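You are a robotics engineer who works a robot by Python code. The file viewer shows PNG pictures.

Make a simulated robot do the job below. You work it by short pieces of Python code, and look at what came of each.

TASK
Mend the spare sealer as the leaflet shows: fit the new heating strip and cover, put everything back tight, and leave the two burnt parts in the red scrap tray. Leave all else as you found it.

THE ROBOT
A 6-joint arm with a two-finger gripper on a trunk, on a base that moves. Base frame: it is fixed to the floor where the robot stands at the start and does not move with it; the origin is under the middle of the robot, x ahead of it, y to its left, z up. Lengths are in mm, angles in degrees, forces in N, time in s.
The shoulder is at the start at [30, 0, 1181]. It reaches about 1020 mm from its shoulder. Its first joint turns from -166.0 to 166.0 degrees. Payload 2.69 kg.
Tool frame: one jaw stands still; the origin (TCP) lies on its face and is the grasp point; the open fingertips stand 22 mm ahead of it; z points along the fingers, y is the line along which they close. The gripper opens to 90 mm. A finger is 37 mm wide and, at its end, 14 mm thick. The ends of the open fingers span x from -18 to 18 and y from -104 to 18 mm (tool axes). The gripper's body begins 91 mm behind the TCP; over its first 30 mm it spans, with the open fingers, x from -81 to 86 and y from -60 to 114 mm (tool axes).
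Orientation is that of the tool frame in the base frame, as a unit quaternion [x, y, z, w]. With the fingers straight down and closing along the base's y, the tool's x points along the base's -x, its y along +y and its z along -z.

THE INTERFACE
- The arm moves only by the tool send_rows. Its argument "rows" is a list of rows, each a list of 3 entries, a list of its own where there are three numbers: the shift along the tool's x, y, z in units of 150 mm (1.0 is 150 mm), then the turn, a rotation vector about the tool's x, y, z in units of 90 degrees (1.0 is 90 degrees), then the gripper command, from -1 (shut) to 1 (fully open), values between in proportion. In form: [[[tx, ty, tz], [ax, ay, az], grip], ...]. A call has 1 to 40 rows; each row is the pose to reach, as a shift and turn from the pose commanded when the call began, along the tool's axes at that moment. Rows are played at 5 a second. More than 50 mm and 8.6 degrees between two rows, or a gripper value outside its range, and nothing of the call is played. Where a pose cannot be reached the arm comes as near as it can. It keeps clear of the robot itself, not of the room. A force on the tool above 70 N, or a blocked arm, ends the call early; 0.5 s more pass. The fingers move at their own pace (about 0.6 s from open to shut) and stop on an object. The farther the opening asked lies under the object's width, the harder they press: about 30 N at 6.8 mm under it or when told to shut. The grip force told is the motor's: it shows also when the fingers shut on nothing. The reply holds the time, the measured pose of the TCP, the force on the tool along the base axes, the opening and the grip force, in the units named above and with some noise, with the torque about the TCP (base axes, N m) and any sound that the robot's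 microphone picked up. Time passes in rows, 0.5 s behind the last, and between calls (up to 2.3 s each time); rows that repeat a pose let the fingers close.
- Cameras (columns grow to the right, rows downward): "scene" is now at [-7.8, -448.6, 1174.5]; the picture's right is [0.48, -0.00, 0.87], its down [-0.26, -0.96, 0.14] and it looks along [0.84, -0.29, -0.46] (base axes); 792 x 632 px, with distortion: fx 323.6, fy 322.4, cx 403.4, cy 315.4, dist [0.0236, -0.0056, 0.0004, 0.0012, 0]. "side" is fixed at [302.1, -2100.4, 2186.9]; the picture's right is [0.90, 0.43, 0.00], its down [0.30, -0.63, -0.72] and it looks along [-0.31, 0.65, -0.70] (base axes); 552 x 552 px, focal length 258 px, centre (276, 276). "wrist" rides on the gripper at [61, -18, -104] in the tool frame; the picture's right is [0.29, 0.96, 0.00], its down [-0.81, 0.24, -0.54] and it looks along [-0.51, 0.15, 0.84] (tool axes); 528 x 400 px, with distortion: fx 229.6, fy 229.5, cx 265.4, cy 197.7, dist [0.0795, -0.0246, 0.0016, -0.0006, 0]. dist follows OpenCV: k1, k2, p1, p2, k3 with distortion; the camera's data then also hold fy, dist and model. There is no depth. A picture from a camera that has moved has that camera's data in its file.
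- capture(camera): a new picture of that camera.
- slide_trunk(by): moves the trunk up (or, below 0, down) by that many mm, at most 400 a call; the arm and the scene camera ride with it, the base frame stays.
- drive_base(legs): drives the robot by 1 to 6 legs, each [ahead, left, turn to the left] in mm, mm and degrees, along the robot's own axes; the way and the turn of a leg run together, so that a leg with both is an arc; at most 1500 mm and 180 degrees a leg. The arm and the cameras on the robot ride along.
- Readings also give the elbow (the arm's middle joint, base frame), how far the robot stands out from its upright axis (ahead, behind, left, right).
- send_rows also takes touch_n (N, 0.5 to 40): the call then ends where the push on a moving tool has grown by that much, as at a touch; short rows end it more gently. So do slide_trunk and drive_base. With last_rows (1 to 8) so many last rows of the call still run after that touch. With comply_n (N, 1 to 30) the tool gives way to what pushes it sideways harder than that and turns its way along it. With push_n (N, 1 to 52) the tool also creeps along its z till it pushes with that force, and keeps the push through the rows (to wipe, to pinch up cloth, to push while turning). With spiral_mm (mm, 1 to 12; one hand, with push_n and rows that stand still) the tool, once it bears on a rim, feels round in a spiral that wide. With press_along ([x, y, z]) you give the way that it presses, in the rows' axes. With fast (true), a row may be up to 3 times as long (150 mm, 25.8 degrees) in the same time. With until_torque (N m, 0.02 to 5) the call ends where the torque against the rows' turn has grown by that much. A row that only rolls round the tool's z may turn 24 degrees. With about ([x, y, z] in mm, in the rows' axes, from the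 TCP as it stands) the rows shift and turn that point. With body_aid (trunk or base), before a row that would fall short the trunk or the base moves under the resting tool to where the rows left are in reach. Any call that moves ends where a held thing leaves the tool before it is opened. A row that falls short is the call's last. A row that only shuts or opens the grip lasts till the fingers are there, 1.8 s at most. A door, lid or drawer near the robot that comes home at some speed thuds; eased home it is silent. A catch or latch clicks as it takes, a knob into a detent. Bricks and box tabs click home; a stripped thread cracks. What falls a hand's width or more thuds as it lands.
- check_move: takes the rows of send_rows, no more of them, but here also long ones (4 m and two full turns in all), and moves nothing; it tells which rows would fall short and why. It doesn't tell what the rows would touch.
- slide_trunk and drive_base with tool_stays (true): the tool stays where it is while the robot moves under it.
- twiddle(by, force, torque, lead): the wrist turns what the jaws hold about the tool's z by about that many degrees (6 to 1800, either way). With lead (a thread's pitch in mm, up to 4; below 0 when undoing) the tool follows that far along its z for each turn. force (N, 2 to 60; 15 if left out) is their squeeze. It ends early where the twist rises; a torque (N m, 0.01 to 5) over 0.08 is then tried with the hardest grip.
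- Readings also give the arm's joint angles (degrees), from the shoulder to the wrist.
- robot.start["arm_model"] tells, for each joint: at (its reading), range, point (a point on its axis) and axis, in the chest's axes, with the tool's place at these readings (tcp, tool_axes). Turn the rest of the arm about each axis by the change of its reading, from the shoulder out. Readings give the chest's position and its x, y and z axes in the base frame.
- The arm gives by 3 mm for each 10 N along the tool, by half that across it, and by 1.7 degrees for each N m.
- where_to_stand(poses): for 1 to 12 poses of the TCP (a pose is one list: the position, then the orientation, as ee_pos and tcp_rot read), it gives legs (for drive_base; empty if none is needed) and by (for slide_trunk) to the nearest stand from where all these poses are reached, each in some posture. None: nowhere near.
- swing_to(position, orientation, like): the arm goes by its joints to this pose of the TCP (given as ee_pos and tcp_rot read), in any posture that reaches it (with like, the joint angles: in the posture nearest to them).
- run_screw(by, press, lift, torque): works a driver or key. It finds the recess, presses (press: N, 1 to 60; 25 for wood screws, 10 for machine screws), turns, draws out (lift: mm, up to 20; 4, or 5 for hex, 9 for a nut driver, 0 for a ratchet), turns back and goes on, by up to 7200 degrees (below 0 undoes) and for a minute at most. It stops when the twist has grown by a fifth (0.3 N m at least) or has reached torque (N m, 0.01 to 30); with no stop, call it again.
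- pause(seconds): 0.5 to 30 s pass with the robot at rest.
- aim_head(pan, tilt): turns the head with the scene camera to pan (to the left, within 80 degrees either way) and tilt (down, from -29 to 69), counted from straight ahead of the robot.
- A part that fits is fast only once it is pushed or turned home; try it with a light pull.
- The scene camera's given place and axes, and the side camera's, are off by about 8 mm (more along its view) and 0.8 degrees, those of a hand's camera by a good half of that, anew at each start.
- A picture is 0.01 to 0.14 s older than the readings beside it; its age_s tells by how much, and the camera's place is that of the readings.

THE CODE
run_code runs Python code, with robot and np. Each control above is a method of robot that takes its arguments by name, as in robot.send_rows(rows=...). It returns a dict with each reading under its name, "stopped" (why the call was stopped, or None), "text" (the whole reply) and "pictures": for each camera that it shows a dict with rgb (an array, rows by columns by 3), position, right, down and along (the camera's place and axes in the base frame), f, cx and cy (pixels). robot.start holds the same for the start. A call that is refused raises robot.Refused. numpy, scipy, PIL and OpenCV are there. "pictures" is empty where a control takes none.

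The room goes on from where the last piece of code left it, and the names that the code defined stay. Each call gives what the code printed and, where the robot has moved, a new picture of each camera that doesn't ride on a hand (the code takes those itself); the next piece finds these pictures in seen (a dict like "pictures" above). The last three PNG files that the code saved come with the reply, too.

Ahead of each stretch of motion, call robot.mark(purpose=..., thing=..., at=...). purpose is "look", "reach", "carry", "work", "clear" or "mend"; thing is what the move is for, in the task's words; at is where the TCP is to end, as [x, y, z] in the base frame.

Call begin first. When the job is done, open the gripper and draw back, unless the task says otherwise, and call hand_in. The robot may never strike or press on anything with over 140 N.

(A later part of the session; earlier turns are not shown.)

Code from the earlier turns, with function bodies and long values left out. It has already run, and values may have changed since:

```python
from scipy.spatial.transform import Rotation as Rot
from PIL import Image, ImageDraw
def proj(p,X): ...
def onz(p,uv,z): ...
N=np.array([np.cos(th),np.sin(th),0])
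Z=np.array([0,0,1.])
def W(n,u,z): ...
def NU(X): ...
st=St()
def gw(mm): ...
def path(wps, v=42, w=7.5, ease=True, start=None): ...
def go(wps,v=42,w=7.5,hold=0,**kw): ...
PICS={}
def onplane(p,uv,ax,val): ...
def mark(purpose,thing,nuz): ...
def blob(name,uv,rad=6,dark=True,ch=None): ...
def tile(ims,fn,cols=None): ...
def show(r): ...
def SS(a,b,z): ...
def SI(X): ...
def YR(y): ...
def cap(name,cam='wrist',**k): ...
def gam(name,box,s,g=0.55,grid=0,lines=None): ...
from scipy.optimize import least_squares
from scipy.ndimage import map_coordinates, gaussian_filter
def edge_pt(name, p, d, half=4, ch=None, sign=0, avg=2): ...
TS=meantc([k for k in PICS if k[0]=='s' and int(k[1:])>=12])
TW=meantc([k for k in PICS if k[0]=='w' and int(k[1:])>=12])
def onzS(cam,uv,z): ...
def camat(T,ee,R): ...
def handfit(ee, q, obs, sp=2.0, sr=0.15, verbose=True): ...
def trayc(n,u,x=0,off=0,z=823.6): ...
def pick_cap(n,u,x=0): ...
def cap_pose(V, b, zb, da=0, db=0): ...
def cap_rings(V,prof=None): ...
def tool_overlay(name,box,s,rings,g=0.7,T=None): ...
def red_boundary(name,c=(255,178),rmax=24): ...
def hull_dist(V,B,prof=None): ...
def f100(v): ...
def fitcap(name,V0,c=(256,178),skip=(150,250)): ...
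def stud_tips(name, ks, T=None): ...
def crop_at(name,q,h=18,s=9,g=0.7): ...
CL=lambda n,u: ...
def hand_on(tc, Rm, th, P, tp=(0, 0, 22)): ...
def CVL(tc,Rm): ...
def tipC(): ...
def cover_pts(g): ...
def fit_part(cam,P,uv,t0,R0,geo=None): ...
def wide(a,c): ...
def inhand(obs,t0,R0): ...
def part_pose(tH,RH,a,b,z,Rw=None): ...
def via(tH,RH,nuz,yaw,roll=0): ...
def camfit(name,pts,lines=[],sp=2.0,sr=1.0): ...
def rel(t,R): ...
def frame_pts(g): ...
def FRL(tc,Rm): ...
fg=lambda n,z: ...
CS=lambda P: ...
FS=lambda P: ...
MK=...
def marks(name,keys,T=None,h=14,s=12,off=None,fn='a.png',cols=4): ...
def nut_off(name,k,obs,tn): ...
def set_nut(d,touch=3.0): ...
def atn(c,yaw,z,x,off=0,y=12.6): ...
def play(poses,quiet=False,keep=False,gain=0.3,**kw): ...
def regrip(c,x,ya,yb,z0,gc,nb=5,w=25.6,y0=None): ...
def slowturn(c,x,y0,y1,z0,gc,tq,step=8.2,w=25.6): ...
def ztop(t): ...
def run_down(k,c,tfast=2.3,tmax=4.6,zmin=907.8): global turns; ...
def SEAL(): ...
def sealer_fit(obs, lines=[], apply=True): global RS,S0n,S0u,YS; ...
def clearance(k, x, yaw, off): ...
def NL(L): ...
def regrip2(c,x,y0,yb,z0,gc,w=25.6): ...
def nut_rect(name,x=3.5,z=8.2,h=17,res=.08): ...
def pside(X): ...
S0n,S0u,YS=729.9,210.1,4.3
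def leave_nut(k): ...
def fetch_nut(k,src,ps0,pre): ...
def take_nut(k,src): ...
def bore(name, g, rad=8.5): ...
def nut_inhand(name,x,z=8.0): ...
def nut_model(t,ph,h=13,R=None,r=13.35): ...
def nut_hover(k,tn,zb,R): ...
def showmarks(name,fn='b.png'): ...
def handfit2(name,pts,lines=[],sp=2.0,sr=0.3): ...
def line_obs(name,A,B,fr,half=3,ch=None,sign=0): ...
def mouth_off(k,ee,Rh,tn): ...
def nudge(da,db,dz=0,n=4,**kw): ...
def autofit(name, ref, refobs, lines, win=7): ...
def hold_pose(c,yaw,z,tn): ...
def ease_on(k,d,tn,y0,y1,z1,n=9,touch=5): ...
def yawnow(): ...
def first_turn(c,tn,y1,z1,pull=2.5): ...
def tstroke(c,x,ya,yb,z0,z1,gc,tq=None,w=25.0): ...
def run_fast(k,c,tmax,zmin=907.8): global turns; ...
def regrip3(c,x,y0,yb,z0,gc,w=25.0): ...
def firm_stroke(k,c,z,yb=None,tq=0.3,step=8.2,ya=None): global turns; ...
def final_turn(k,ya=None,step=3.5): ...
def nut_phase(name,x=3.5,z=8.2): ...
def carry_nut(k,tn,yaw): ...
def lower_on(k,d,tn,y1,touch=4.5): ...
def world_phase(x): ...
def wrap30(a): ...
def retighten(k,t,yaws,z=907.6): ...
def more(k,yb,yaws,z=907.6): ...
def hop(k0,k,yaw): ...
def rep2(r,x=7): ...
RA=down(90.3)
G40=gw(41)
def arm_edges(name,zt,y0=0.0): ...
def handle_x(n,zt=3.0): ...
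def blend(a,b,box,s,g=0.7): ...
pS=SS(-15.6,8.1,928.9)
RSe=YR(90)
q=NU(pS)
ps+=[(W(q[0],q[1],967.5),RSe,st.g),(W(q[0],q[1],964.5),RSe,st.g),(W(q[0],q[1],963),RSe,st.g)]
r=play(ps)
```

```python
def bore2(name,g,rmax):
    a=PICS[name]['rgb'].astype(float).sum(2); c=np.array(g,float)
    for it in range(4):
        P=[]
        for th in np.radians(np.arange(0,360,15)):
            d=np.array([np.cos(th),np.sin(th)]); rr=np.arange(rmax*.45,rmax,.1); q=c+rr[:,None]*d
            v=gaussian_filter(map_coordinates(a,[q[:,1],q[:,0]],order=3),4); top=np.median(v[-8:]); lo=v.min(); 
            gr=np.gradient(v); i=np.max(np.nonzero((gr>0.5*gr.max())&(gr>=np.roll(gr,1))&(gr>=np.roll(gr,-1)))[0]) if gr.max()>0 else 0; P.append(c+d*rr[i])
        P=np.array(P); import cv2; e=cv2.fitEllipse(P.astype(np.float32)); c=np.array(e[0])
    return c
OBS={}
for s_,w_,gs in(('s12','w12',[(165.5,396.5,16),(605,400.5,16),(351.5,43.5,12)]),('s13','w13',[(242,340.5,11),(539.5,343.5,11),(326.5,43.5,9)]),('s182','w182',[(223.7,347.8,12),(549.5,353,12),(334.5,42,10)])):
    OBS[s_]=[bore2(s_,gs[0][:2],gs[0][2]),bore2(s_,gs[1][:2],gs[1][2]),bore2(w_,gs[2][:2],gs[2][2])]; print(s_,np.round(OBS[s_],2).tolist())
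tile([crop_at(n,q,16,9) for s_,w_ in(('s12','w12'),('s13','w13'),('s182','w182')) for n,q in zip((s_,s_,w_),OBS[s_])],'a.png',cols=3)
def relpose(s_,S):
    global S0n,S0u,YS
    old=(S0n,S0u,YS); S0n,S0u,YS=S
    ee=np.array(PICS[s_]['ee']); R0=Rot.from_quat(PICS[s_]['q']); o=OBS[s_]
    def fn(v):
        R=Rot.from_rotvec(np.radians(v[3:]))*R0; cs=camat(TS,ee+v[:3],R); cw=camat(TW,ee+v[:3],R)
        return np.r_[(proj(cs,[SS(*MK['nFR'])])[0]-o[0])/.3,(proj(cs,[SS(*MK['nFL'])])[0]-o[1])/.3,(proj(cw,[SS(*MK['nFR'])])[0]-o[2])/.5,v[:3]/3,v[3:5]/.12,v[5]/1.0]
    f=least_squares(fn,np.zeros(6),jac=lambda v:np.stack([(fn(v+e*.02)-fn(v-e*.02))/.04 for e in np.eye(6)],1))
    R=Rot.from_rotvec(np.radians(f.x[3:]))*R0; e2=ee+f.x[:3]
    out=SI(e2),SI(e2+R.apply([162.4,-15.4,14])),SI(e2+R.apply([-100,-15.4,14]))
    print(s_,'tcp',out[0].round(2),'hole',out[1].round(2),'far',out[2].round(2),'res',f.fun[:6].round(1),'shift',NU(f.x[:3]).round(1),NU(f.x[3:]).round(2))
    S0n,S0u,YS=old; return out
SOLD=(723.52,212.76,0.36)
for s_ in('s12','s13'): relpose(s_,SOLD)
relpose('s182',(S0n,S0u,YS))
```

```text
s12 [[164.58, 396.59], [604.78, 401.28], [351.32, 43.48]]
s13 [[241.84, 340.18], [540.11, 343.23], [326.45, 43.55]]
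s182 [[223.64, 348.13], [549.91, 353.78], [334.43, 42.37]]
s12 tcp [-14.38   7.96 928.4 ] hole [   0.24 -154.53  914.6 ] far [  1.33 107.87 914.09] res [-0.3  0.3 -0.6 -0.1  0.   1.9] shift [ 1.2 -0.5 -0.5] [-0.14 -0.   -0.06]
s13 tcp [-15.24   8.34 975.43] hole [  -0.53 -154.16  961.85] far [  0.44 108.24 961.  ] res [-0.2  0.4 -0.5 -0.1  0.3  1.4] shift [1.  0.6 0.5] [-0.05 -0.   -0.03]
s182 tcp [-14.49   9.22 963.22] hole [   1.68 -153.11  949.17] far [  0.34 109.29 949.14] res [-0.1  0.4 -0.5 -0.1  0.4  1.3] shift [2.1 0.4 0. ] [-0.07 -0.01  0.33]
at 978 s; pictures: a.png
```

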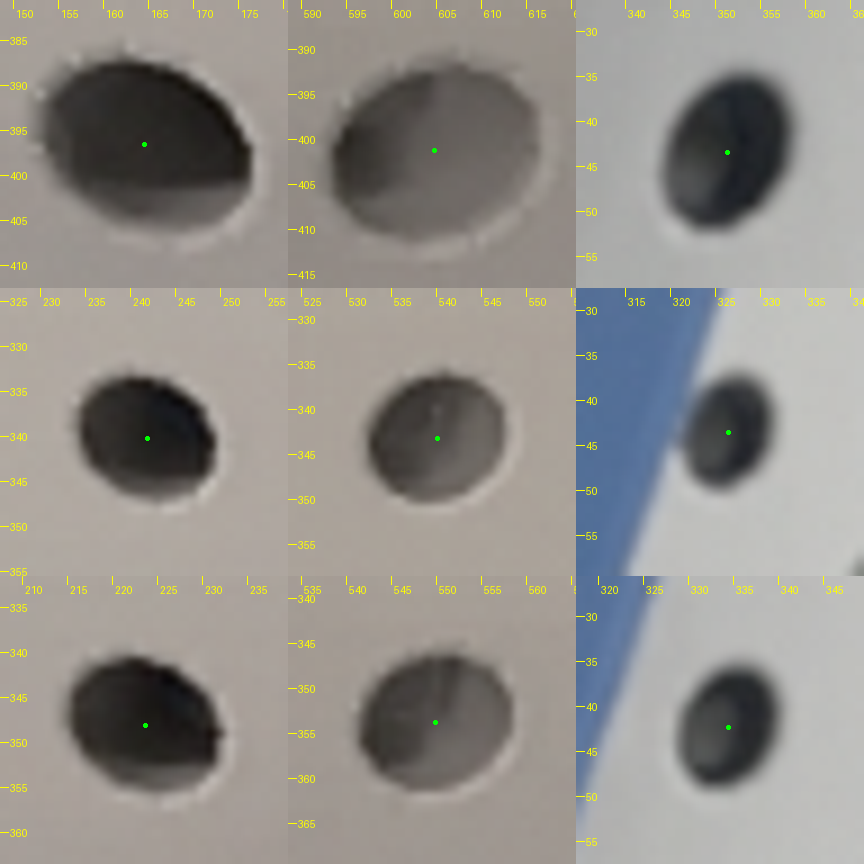

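```python
def nudge2(da,db,dz,dyaw,n=4,**kw):
    v=SS(da,db,dz)-SS(0,0,0); p=st.p.copy(); R=st.R
    return play([(p+v*f,Rot.from_rotvec(Z*np.radians(dyaw*f))*R,st.g) for f in np.linspace(0,1,n+1)[1:]],keep=True,**kw)
def armcheck(i):
    s_,w_='s%d'%i,'w%d'%i; cap(w_); cap(s_,'scene'); ee=np.array(st.last['ee_pos'])+N*2; R=Rot.from_quat(st.last['tcp_rot']); cs=camat(TS,ee,R); cw=camat(TW,ee,R); o=[]
    for n,cam,k in((s_,cs,'nFR'),(s_,cs,'nFL'),(w_,cw,'nFR')):
        X=SS(*MK[k]); g=proj(cam,[X])[0]; rad=3.15*cam['f']/((X-cam['position'])@cam['along']); g=blob(n,g,int(rad*1.6)); o.append(bore2(n,g,rad*1.5))
    OBS[s_]=o; tile([crop_at(n,q,16,9) for n,q in zip((s_,s_,w_),o)],'a.png',cols=3); return relpose(s_,(S0n,S0u,YS))
r=nudge2(-0.7,-1.1,-2.0,-0.33)
o=armcheck(183)
```

```text
t 979.1 nuz [712.23 216.94 960.7 ] cmd [712.79 216.09 961.06] yaw 93.8 lean n 0.23 u 0.12 F [ 0.12 -0.48 -2.4 ] T [ 0.01  0.03 -0.01] w 31.6 ff 24.4
s183 tcp [-15.51   7.93 960.46] hole [  -0.64 -154.52  946.45] far [  0.31 107.88 946.58] res [-0.1  0.4 -0.5 -0.1  0.5  1.4] shift [ 1.6 -0.1 -0.2] [-0.07 -0.01  0.24]
at 979 s; pictures: scene, side, a.png
```

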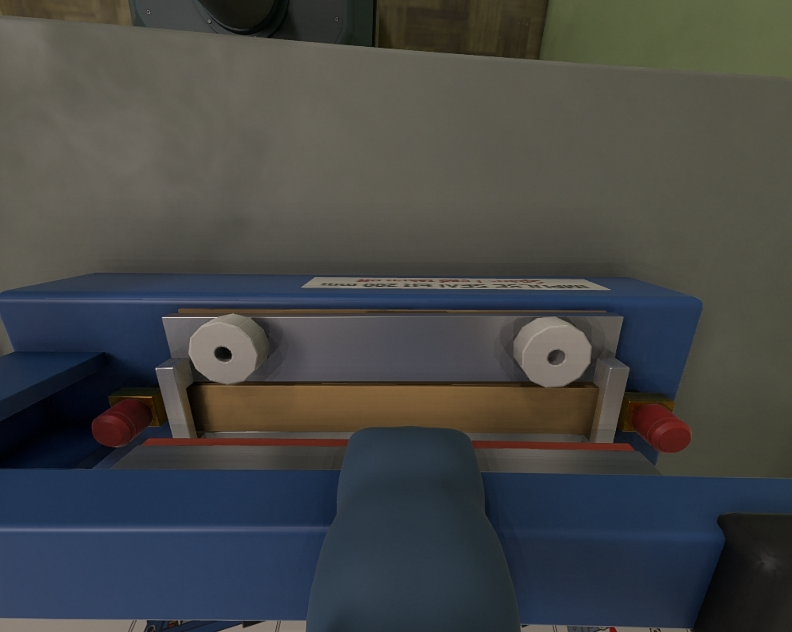

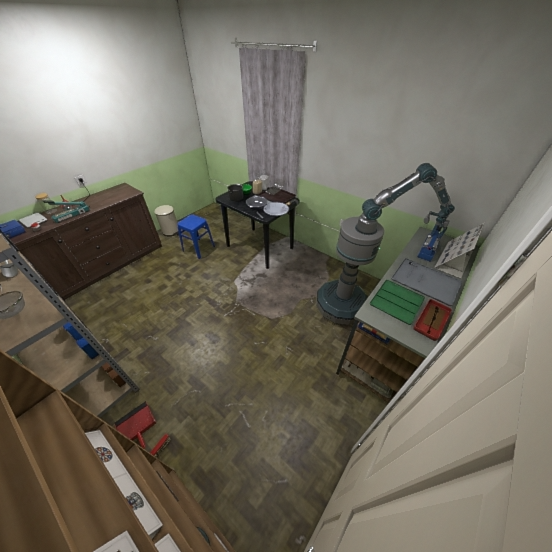

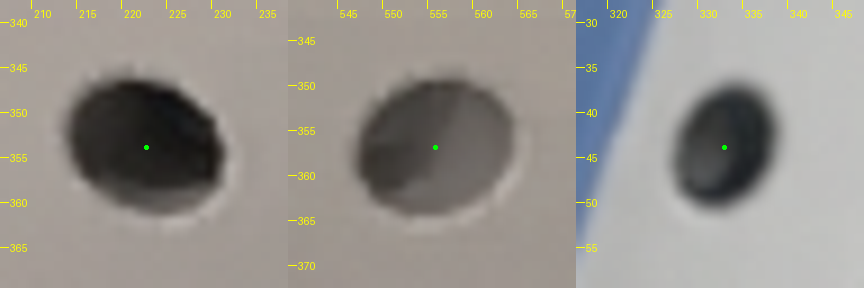

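```python
p=st.p+SS(0.6,0,0)-SS(0,0,0)
zs=[-0.8,-1.8,-3,-4.5,-6,-8,-11,-15,-19,-23,-26,-28,-29.5,-31,-32.3,-33.6,-35]
ps=[(st.p+(p-st.p)*min(1,(i+1)/2)+Z*z,st.R,st.g) for i,z in enumerate(zs)]
r=play(ps,keep=True,touch_n=3.5)
o=armcheck(184)
```

```text
t 982.4 nuz [714.21 216.83 933.3 ] cmd [713.39 216.13 933.3 ] yaw 94.0 lean n 0.18 u 0.44 F [ 0.22 -0.05 -1.3 ] T [ 0.06  0.07 -0.02] w 31.2 ff 24.9
   >> stopped in row 14: the force on the tool changed by as much as was asked; the commanded pose now lies on the row's line, as far along as the tool got
s184 tcp [-14.38   8.93 933.28] hole [   0.9  -153.41  918.45] far [  1.17 108.99 919.88] res [-0.2  0.3 -0.5 -0.1  0.1  1.6] shift [ 0.7  1.1 -0. ] [-0.11 -0.01  0.23]
at 982 s; pictures: scene, side, a.png
```

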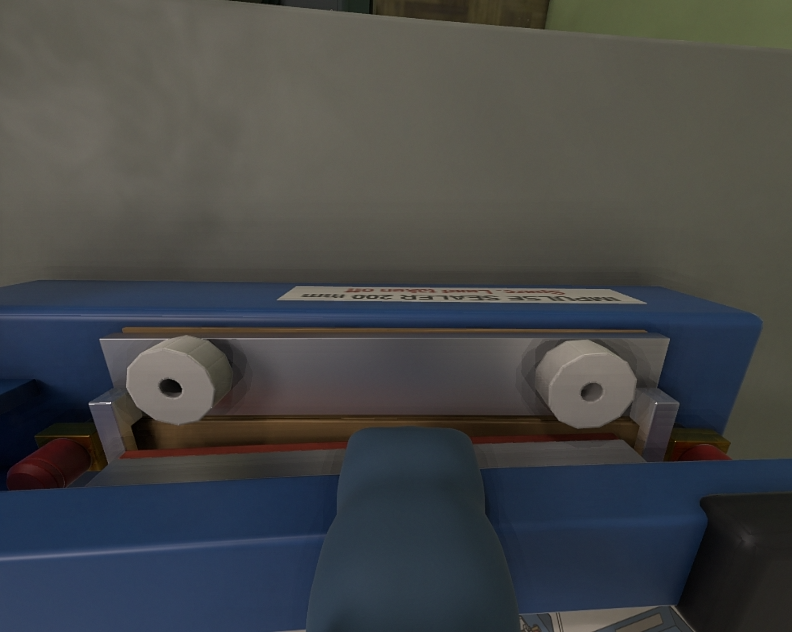

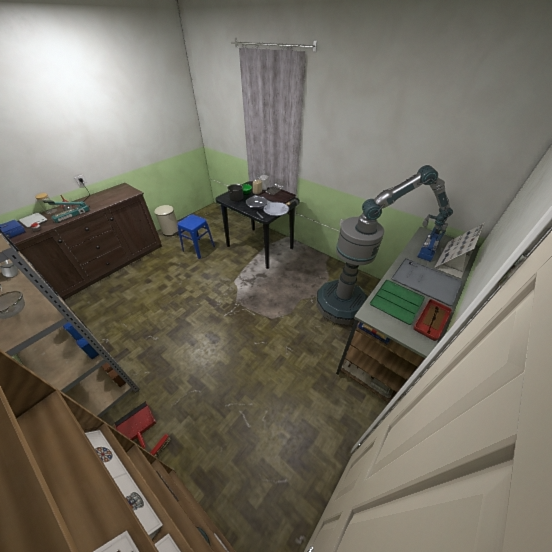

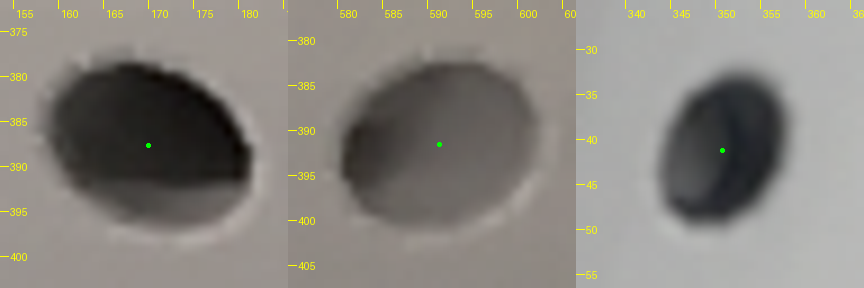

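```python
for n in('s4','s5','s6','s7','s8','s9','s10','s184'):
    p=PICS[n]; R=Rot.from_quat(p['q']); print(n,R.inv().apply(np.array(p['position'])-p['ee']).round(1),'along',R.inv().apply(p['along']).round(2),'right',R.inv().apply(p['right']).round(2))
gam('w184',(0,0,528,400),2,0.7,20).save('a.png')
gam('s184',(0,250,396,632),3,0.6,20).save('b.png')
```

```text
s4 [ -73.1  159.  -140.4] along [-0.85  0.46  0.27] right [-0.31  0.   -0.95]
s5 [ -74.3  124.3 -100.4] along [-0.76  0.09  0.64] right [-0.64 -0.   -0.77]
s6 [-33.8 115.9 -69.1] along [-0.34  0.    0.94] right [-0.94  0.   -0.34]
s7 [-34.  115.8 -67.4] along [-0.34  0.    0.94] right [-0.94  0.   -0.34]
s8 [-34.3 114.9 -68.4] along [-0.35  0.    0.94] right [-0.94 -0.   -0.35]
s9 [-34.7 115.9 -67.4] along [-0.34  0.    0.94] right [-0.94  0.   -0.34]
s10 [ -0.1  83.  -61.3] along [-0.   -0.31  0.95] right [-1. -0. -0.]
s184 [ -0.6  83.1 -59.5] along [-0.   -0.31  0.95] right [-1. -0. -0.]
at 982 s; pictures: a.png, b.png
```

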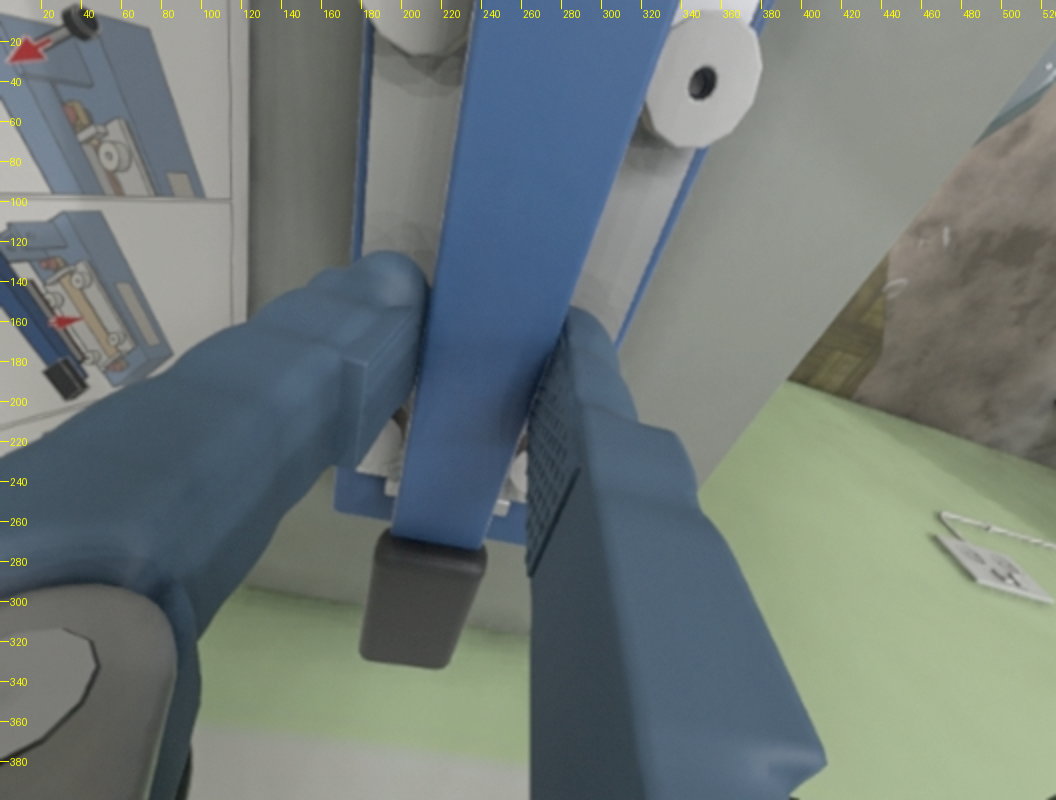

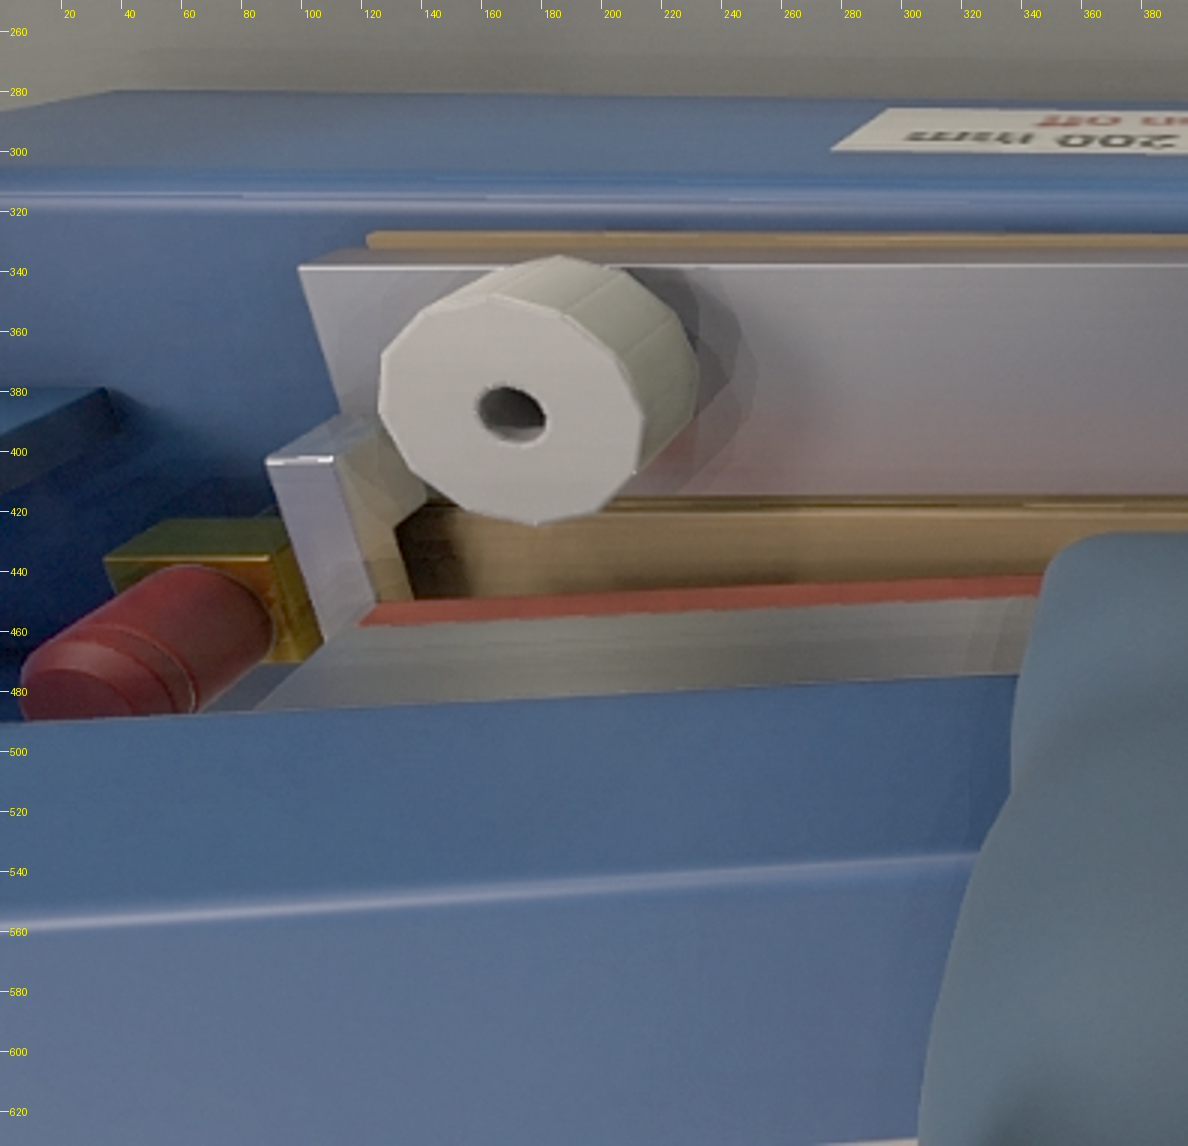

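```python
mark('mend','the sealer arm',NU(st.p))
r=robot.aim_head(pan=32,tilt=24); st.last=r; show(r)
cap('s185','scene'); cap('w185')
gam('s185',(0,0,792,632),2,0.6,40).save('a.png')
```

```text
t 983.8 nuz [714.21 216.83 933.3 ] cmd [713.39 216.13 933.3 ] yaw 94.0 lean n 0.18 u 0.44 F [-0.32  0.02 -1.8 ] T [ 0.1   0.02 -0.03] w 31.2 ff 24.6
at 984 s; pictures: scene, side, a.png
```

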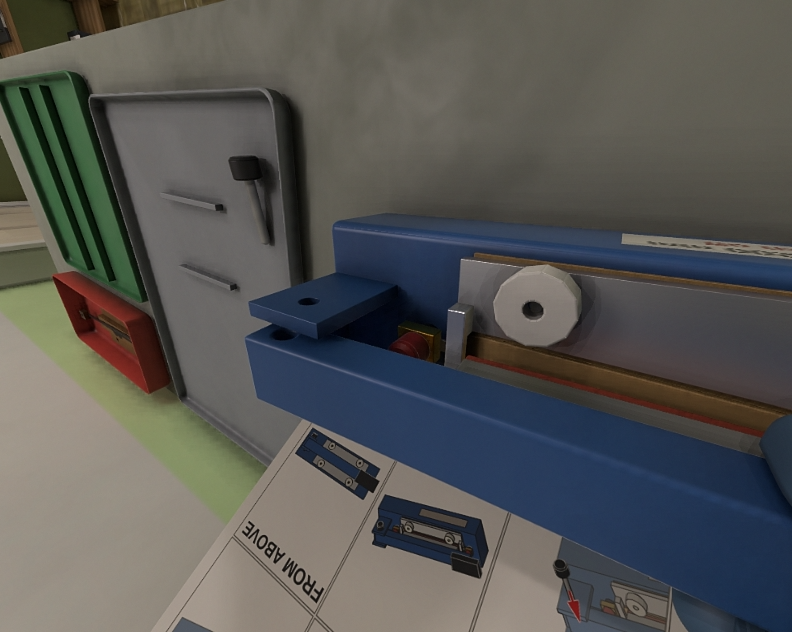

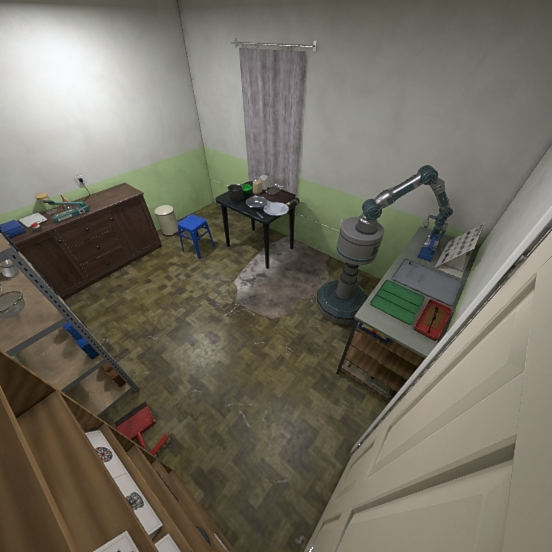

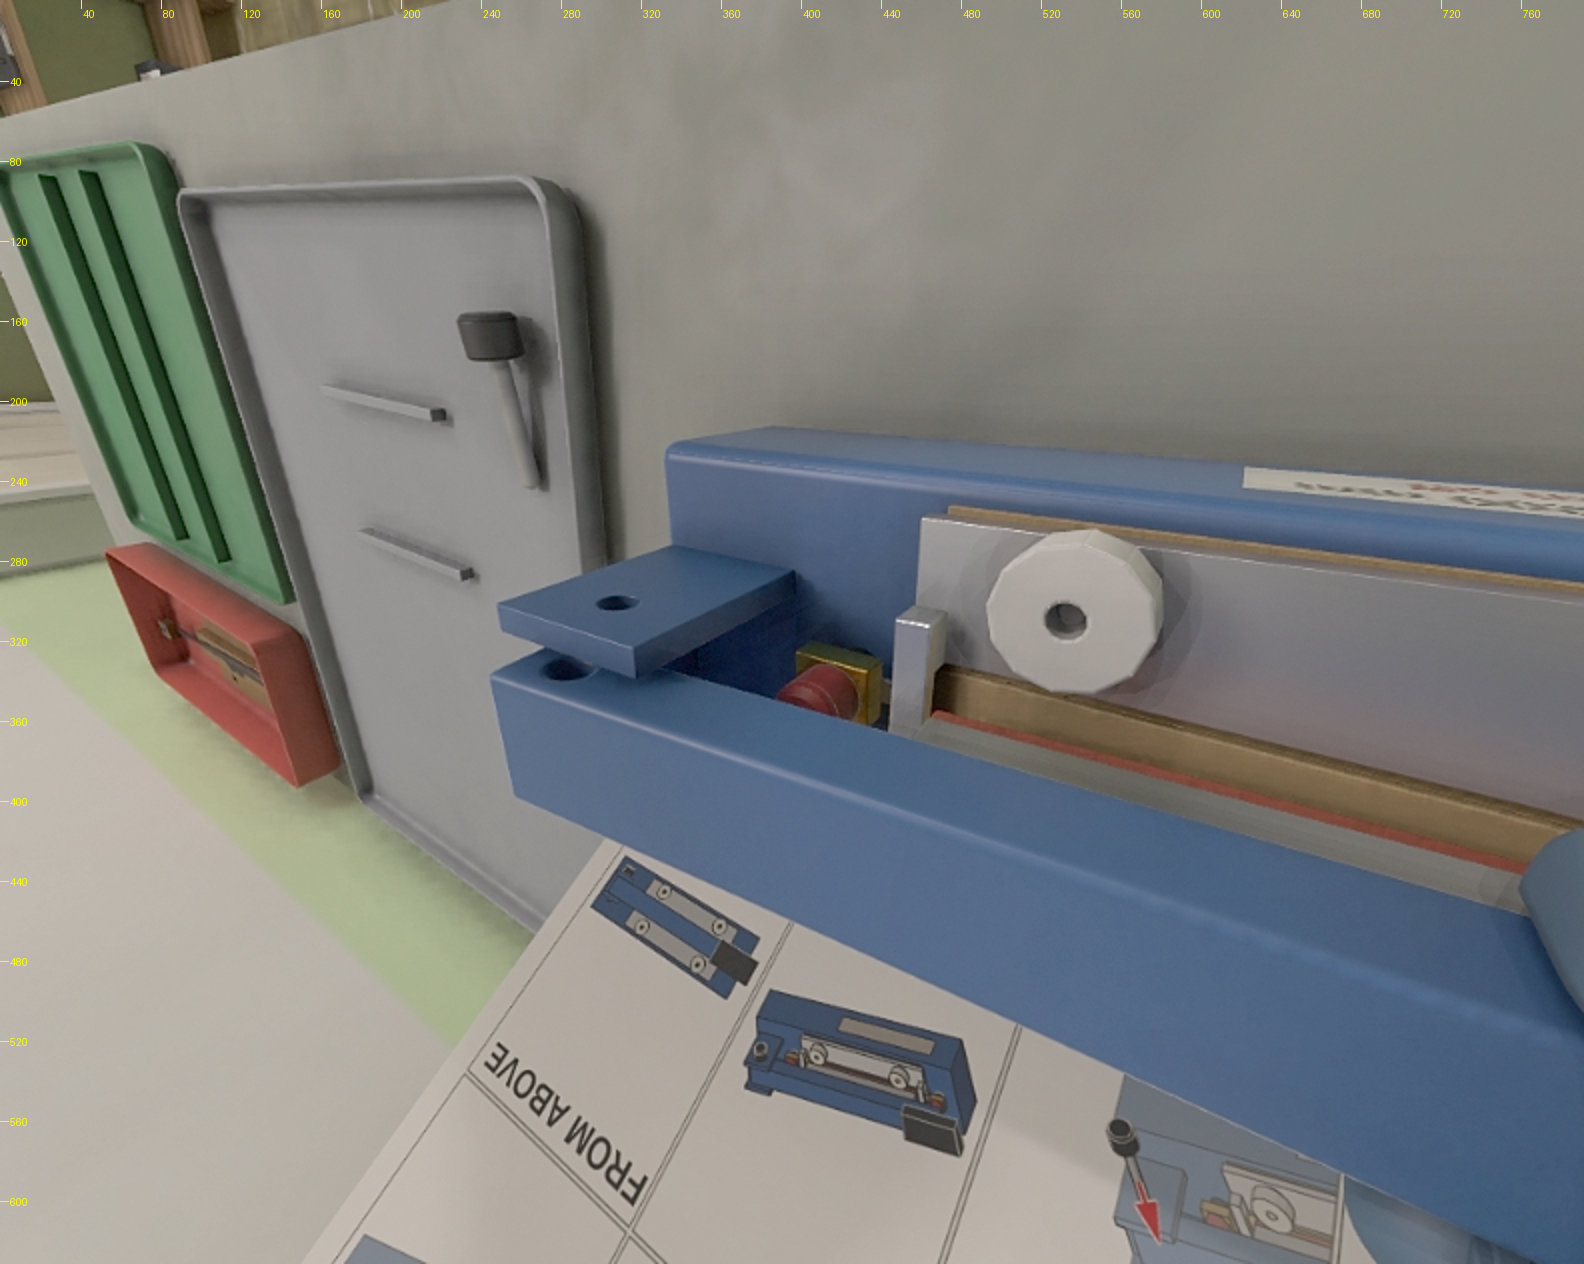

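```python
tile([gam('s185',(235,265,345,355),9,0.6,10),gam('s185',(380,245,490,335),9,0.6,10)],'a.png',cols=2)
# arm line in the tool frame from the bright top front edge
def ridge(n,x,y,h=6):
    a=PICS[n]['rgb'].astype(float).sum(2)[int(y)-h:int(y)+h+1,x-2:x+3].mean(1); a=a-np.linspace(a[0],a[-1],len(a)); w=np.clip(a-0.5*a.max(),0,None); return (x,int(y)-h+(w*np.arange(len(a))).sum()/w.sum())
def armline(n,guess):
    P=np.array([onplane(TS,edge_pt(n,(x,y),(0,1),half=5,ch=[-1,0,1],sign=1),1,0.3) for x,y in guess]); c=np.polyfit(P[:,0],P[:,2],1); print(n,P.round(1).tolist(),'pitch',np.degrees(np.arctan(c[0])).round(2),'z0',c[1].round(2)); return c
armline('s183',[(150,469),(250,470),(320,470),(500,473),(600,475),(640,475)])
armline('s184',[(100,486),(250,478),(320,475),(500,469),(600,465),(640,463)])
```

```text
s183 [[75.1, 0.3, 21.3], [46.4, 0.3, 21.4], [26.1, 0.3, 21.5], [-26.3, 0.3, 21.6], [-54.9, 0.3, 21.7], [-66.3, 0.3, 21.8]] pitch -0.21 z0 21.54
s184 [[83.8, 0.3, 15.0], [44.8, 0.3, 18.0], [25.5, 0.3, 19.4], [-26.8, 0.3, 23.4], [-57.2, 0.3, 25.6], [-69.5, 0.3, 26.6]] pitch -4.31 z0 21.35
at 984 s; pictures: a.png
```

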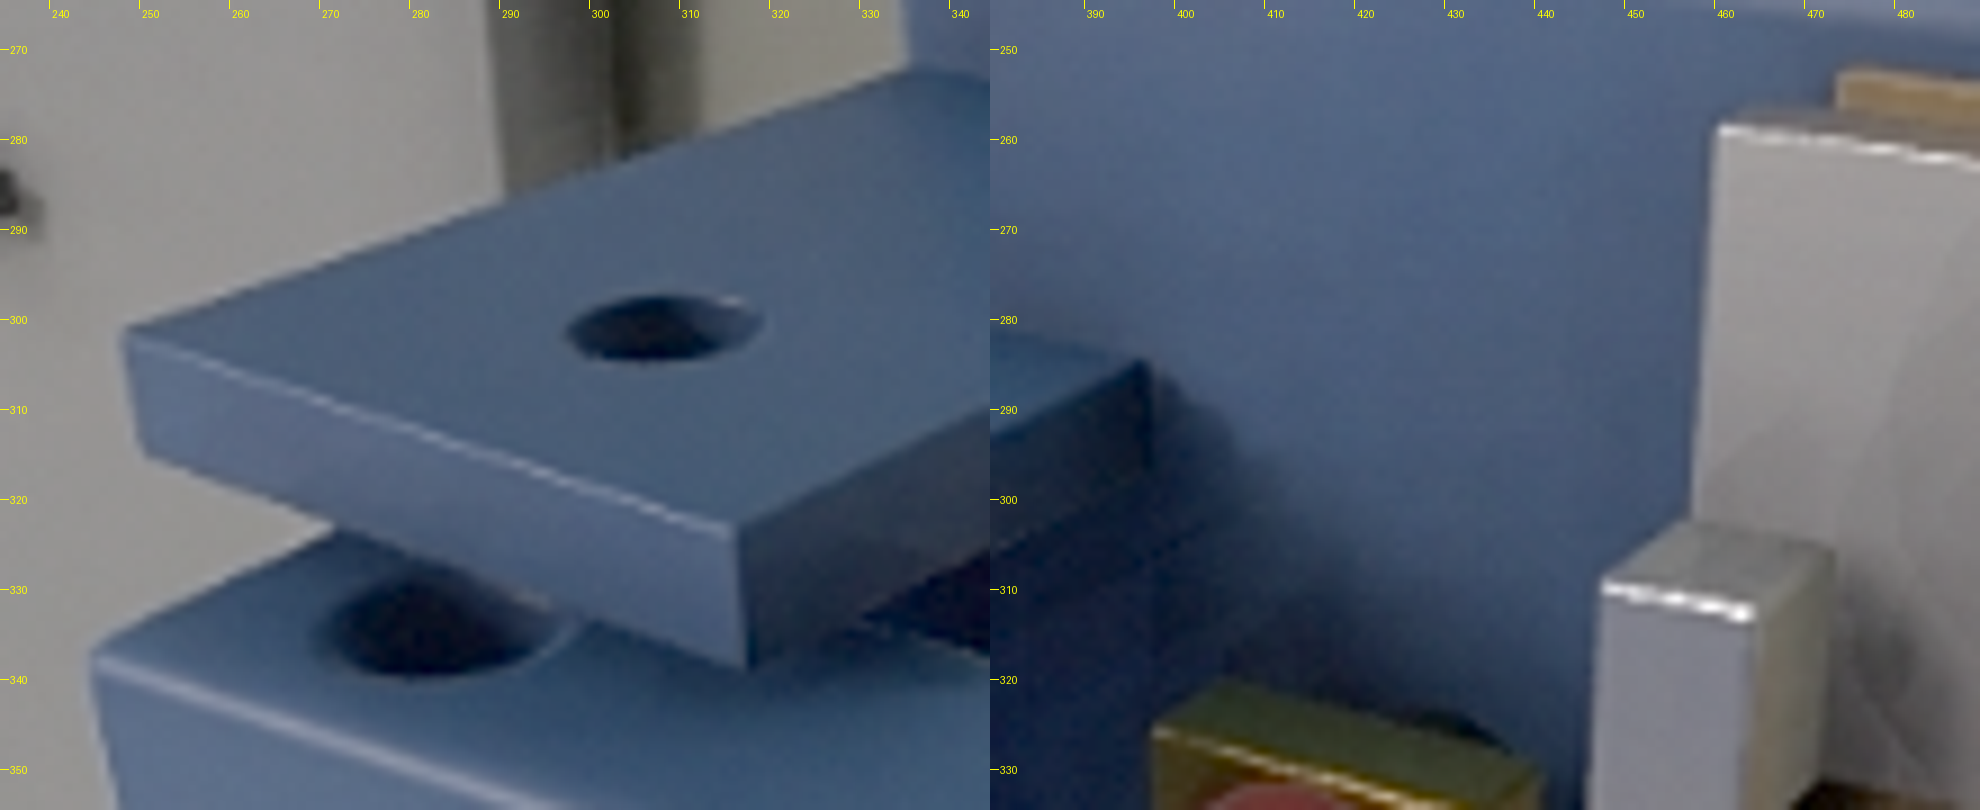

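```python
ee184=SS(-14.38,8.93,933.28)
nb=bore2('s185',(533,309.5),16); print(nb)
pts=[(MK['nFR'],nb),(MK['cFR'],(460.3,258.3)),(MK['bFR'],(447.3,309.0)),(MK['iFR'],(464.6,312.3))]
L=[edge_pt('s185',(x,y),(0,1),half=4,ch=[1,1,1],sign=1) for x,y in((610,276),(680,286),(770,298))]
cam=camfit('s185',pts,[(MK['cFR'],MK['cFL'],L)])
print('cam',SI(cam['position']).round(1))
print('cheek foot FL',onzS(cam,(397,284.5),875).round(1),'foot rear',onzS(cam,(397.5,296.5),875).round(1),'foot FR',onzS(cam,(336,272),875).round(1))
def ona(cam,uv,a):
    P0=SI(onz(cam,uv,800)); P1=SI(cam['position']); t=(a-P1[0])/(P0[0]-P1[0]); return P1+(P0-P1)*t
def onb_(cam,uv,b):
    P0=SI(onz(cam,uv,800)); P1=SI(cam['position']); t=(b-P1[1])/(P0[1]-P1[1]); return P1+(P0-P1)*t
af=onzS(cam,(397,284.5),875)[0]; bf=onzS(cam,(397,284.5),875)[1]
for nm,uv in(('top FL',(316.3,323.5)),('top FR',(247.8,301.3)),('hole',(308.3,301.0)),('holeL',(319.3,300)),('holeR',(297.5,302))): print(nm,ona(cam,uv,af).round(1))
print('top FL by b',onb_(cam,(316.3,323.5),bf).round(1),'top rear L',onb_(cam,(317.8,339),bf).round(1))
for a_ in(-16,-14.6,-12):
    print(a_,'arm hole',ona(cam,(283,334),a_).round(1),'end top',ona(cam,(244.3,337.5),a_).round(1),'bottom edge',ona(cam,(335,334.3),a_).round(1))
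```

```text
[532.47 310.28]
s185 shift [ 2.9  -0.32 -0.26] rot [ 0.75  0.7  -0.17] capdz 0.0 res [-0.5  0.6 -0.3 -0.3 -0.2 -0.5  1.   0.2 -0.  -0.1  0.2]
cam [ -74.4  -49.7 1006.6]
cheek foot FL [ -25.2 -133.3  875. ] foot rear [ -18.8 -133.   875. ] foot FR [ -25.6 -173.8  875. ]
top FL [ -25.2 -132.8  930.9]
top FR [ -25.2 -174.3  929.7]
hole [ -25.2 -152.9  915.6]
holeL [ -25.2 -149.8  912.2]
holeR [ -25.2 -155.8  919. ]
top FL by b [ -24.9 -133.3  930.4] top rear L [ -18.5 -133.3  930.5]
-16 arm hole [ -16.  -152.1  931.3] end top [ -16.  -162.3  941.4] bottom edge [ -16.  -134.2  920.4]
-14.6 arm hole [ -14.6 -154.5  929.5] end top [ -14.6 -165.   939.8] bottom edge [ -14.6 -136.2  918.3]
-12 arm hole [ -12.  -159.1  926.1] end top [ -12.  -170.1  936.9] bottom edge [ -12.  -139.9  914.5]
at 984 s; pictures: none, as the robot has not moved
```

```python
AX=SS(1,0,0)-SS(0,0,0); BX=SS(0,1,0)-SS(0,0,0)
piv=st.p+st.R.apply([0,0,10]); R0=st.R; ps=[]
for f,dz in((.25,-0.4),(.5,-1.0),(.75,-1.8),(1,-2.6),(1,-3.4),(1,-4.2),(1,-5.0),(1,-5.8),(1,-6.6)):
    R=Rot.from_rotvec(AX*np.radians(3.8*f))*R0; ps.append((piv-AX*0.6*f-BX*0.4*f+Z*dz-R.apply([0,0,10]),R,st.g))
mark('mend','the sealer arm',NU(ps[-3][0]))
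r=play(ps,keep=True,touch_n=4)
cap('s186','scene'); cap('w186')
gam('s186',(200,200,660,460),3,0.6,20).save('a.png')
```

```text
t 985.8 nuz [714.03 215.96 927.6 ] cmd [712.87 215.03 926.68] yaw 94.0 lean n -0.26 u 4.14 F [-0.    0.41  1.1 ] T [ 0.12  0.02 -0.03] w 31.2 ff 25.4
at 986 s; pictures: scene, side, a.png
```

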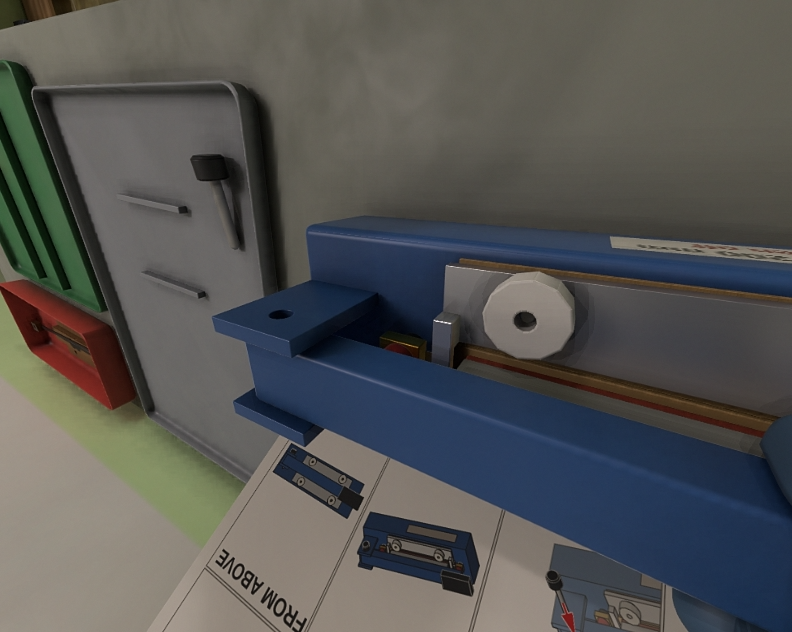

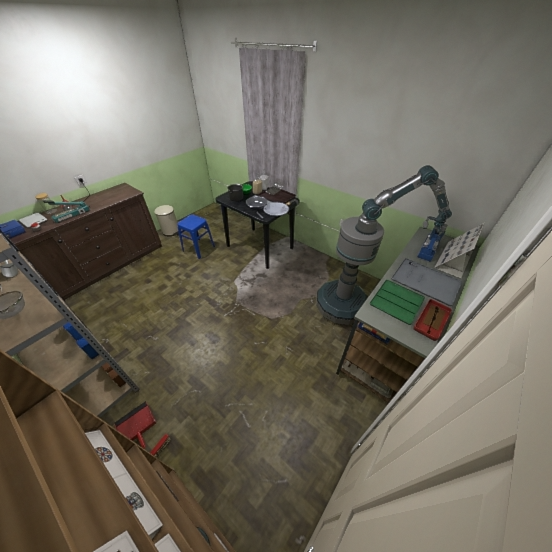

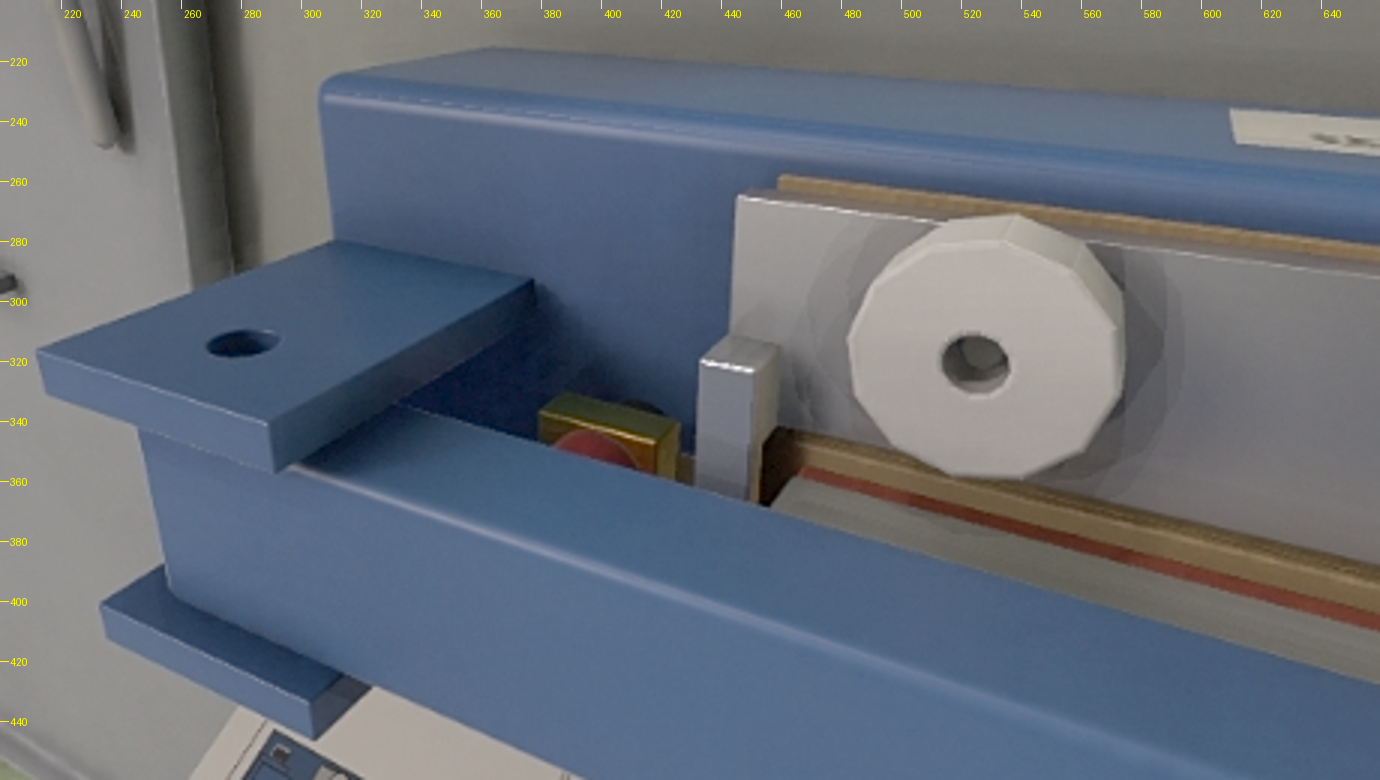

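```python
nb=bore2('s186',(524.5,320.5),17); print(nb)
tile([gam('s186',(205,305,330,455),7,0.6,10),gam('s186',(420,250,480,335),12,0.6,10)],'a.png',cols=2)
pts=[(MK['nFR'],nb),(MK['cFR'],(444.8,264.3)),(MK['bFR'],(432.5,319.0)),(MK['iFR'],(451.6,322.3))]
L=[edge_pt('s186',(x,y),(0,1),half=4,ch=[1,1,1],sign=1) for x,y in((600,283),(680,293),(770,305))]
cam=camfit('s186',pts,[(MK['cFR'],MK['cFL'],L)])
print('cam',SI(cam['position']).round(1))
```

```text
[524.66 320.94]
s186 shift [ 2.72 -0.58  0.03] rot [ 0.89  0.72 -0.  ] capdz 0.0 res [-0.5  0.5 -0.1 -0.1 -0.2 -0.5  0.8  0.3  0.4 -0.2  0.1]
cam [-74.7 -56.2 997.9]
at 986 s; pictures: a.png
```

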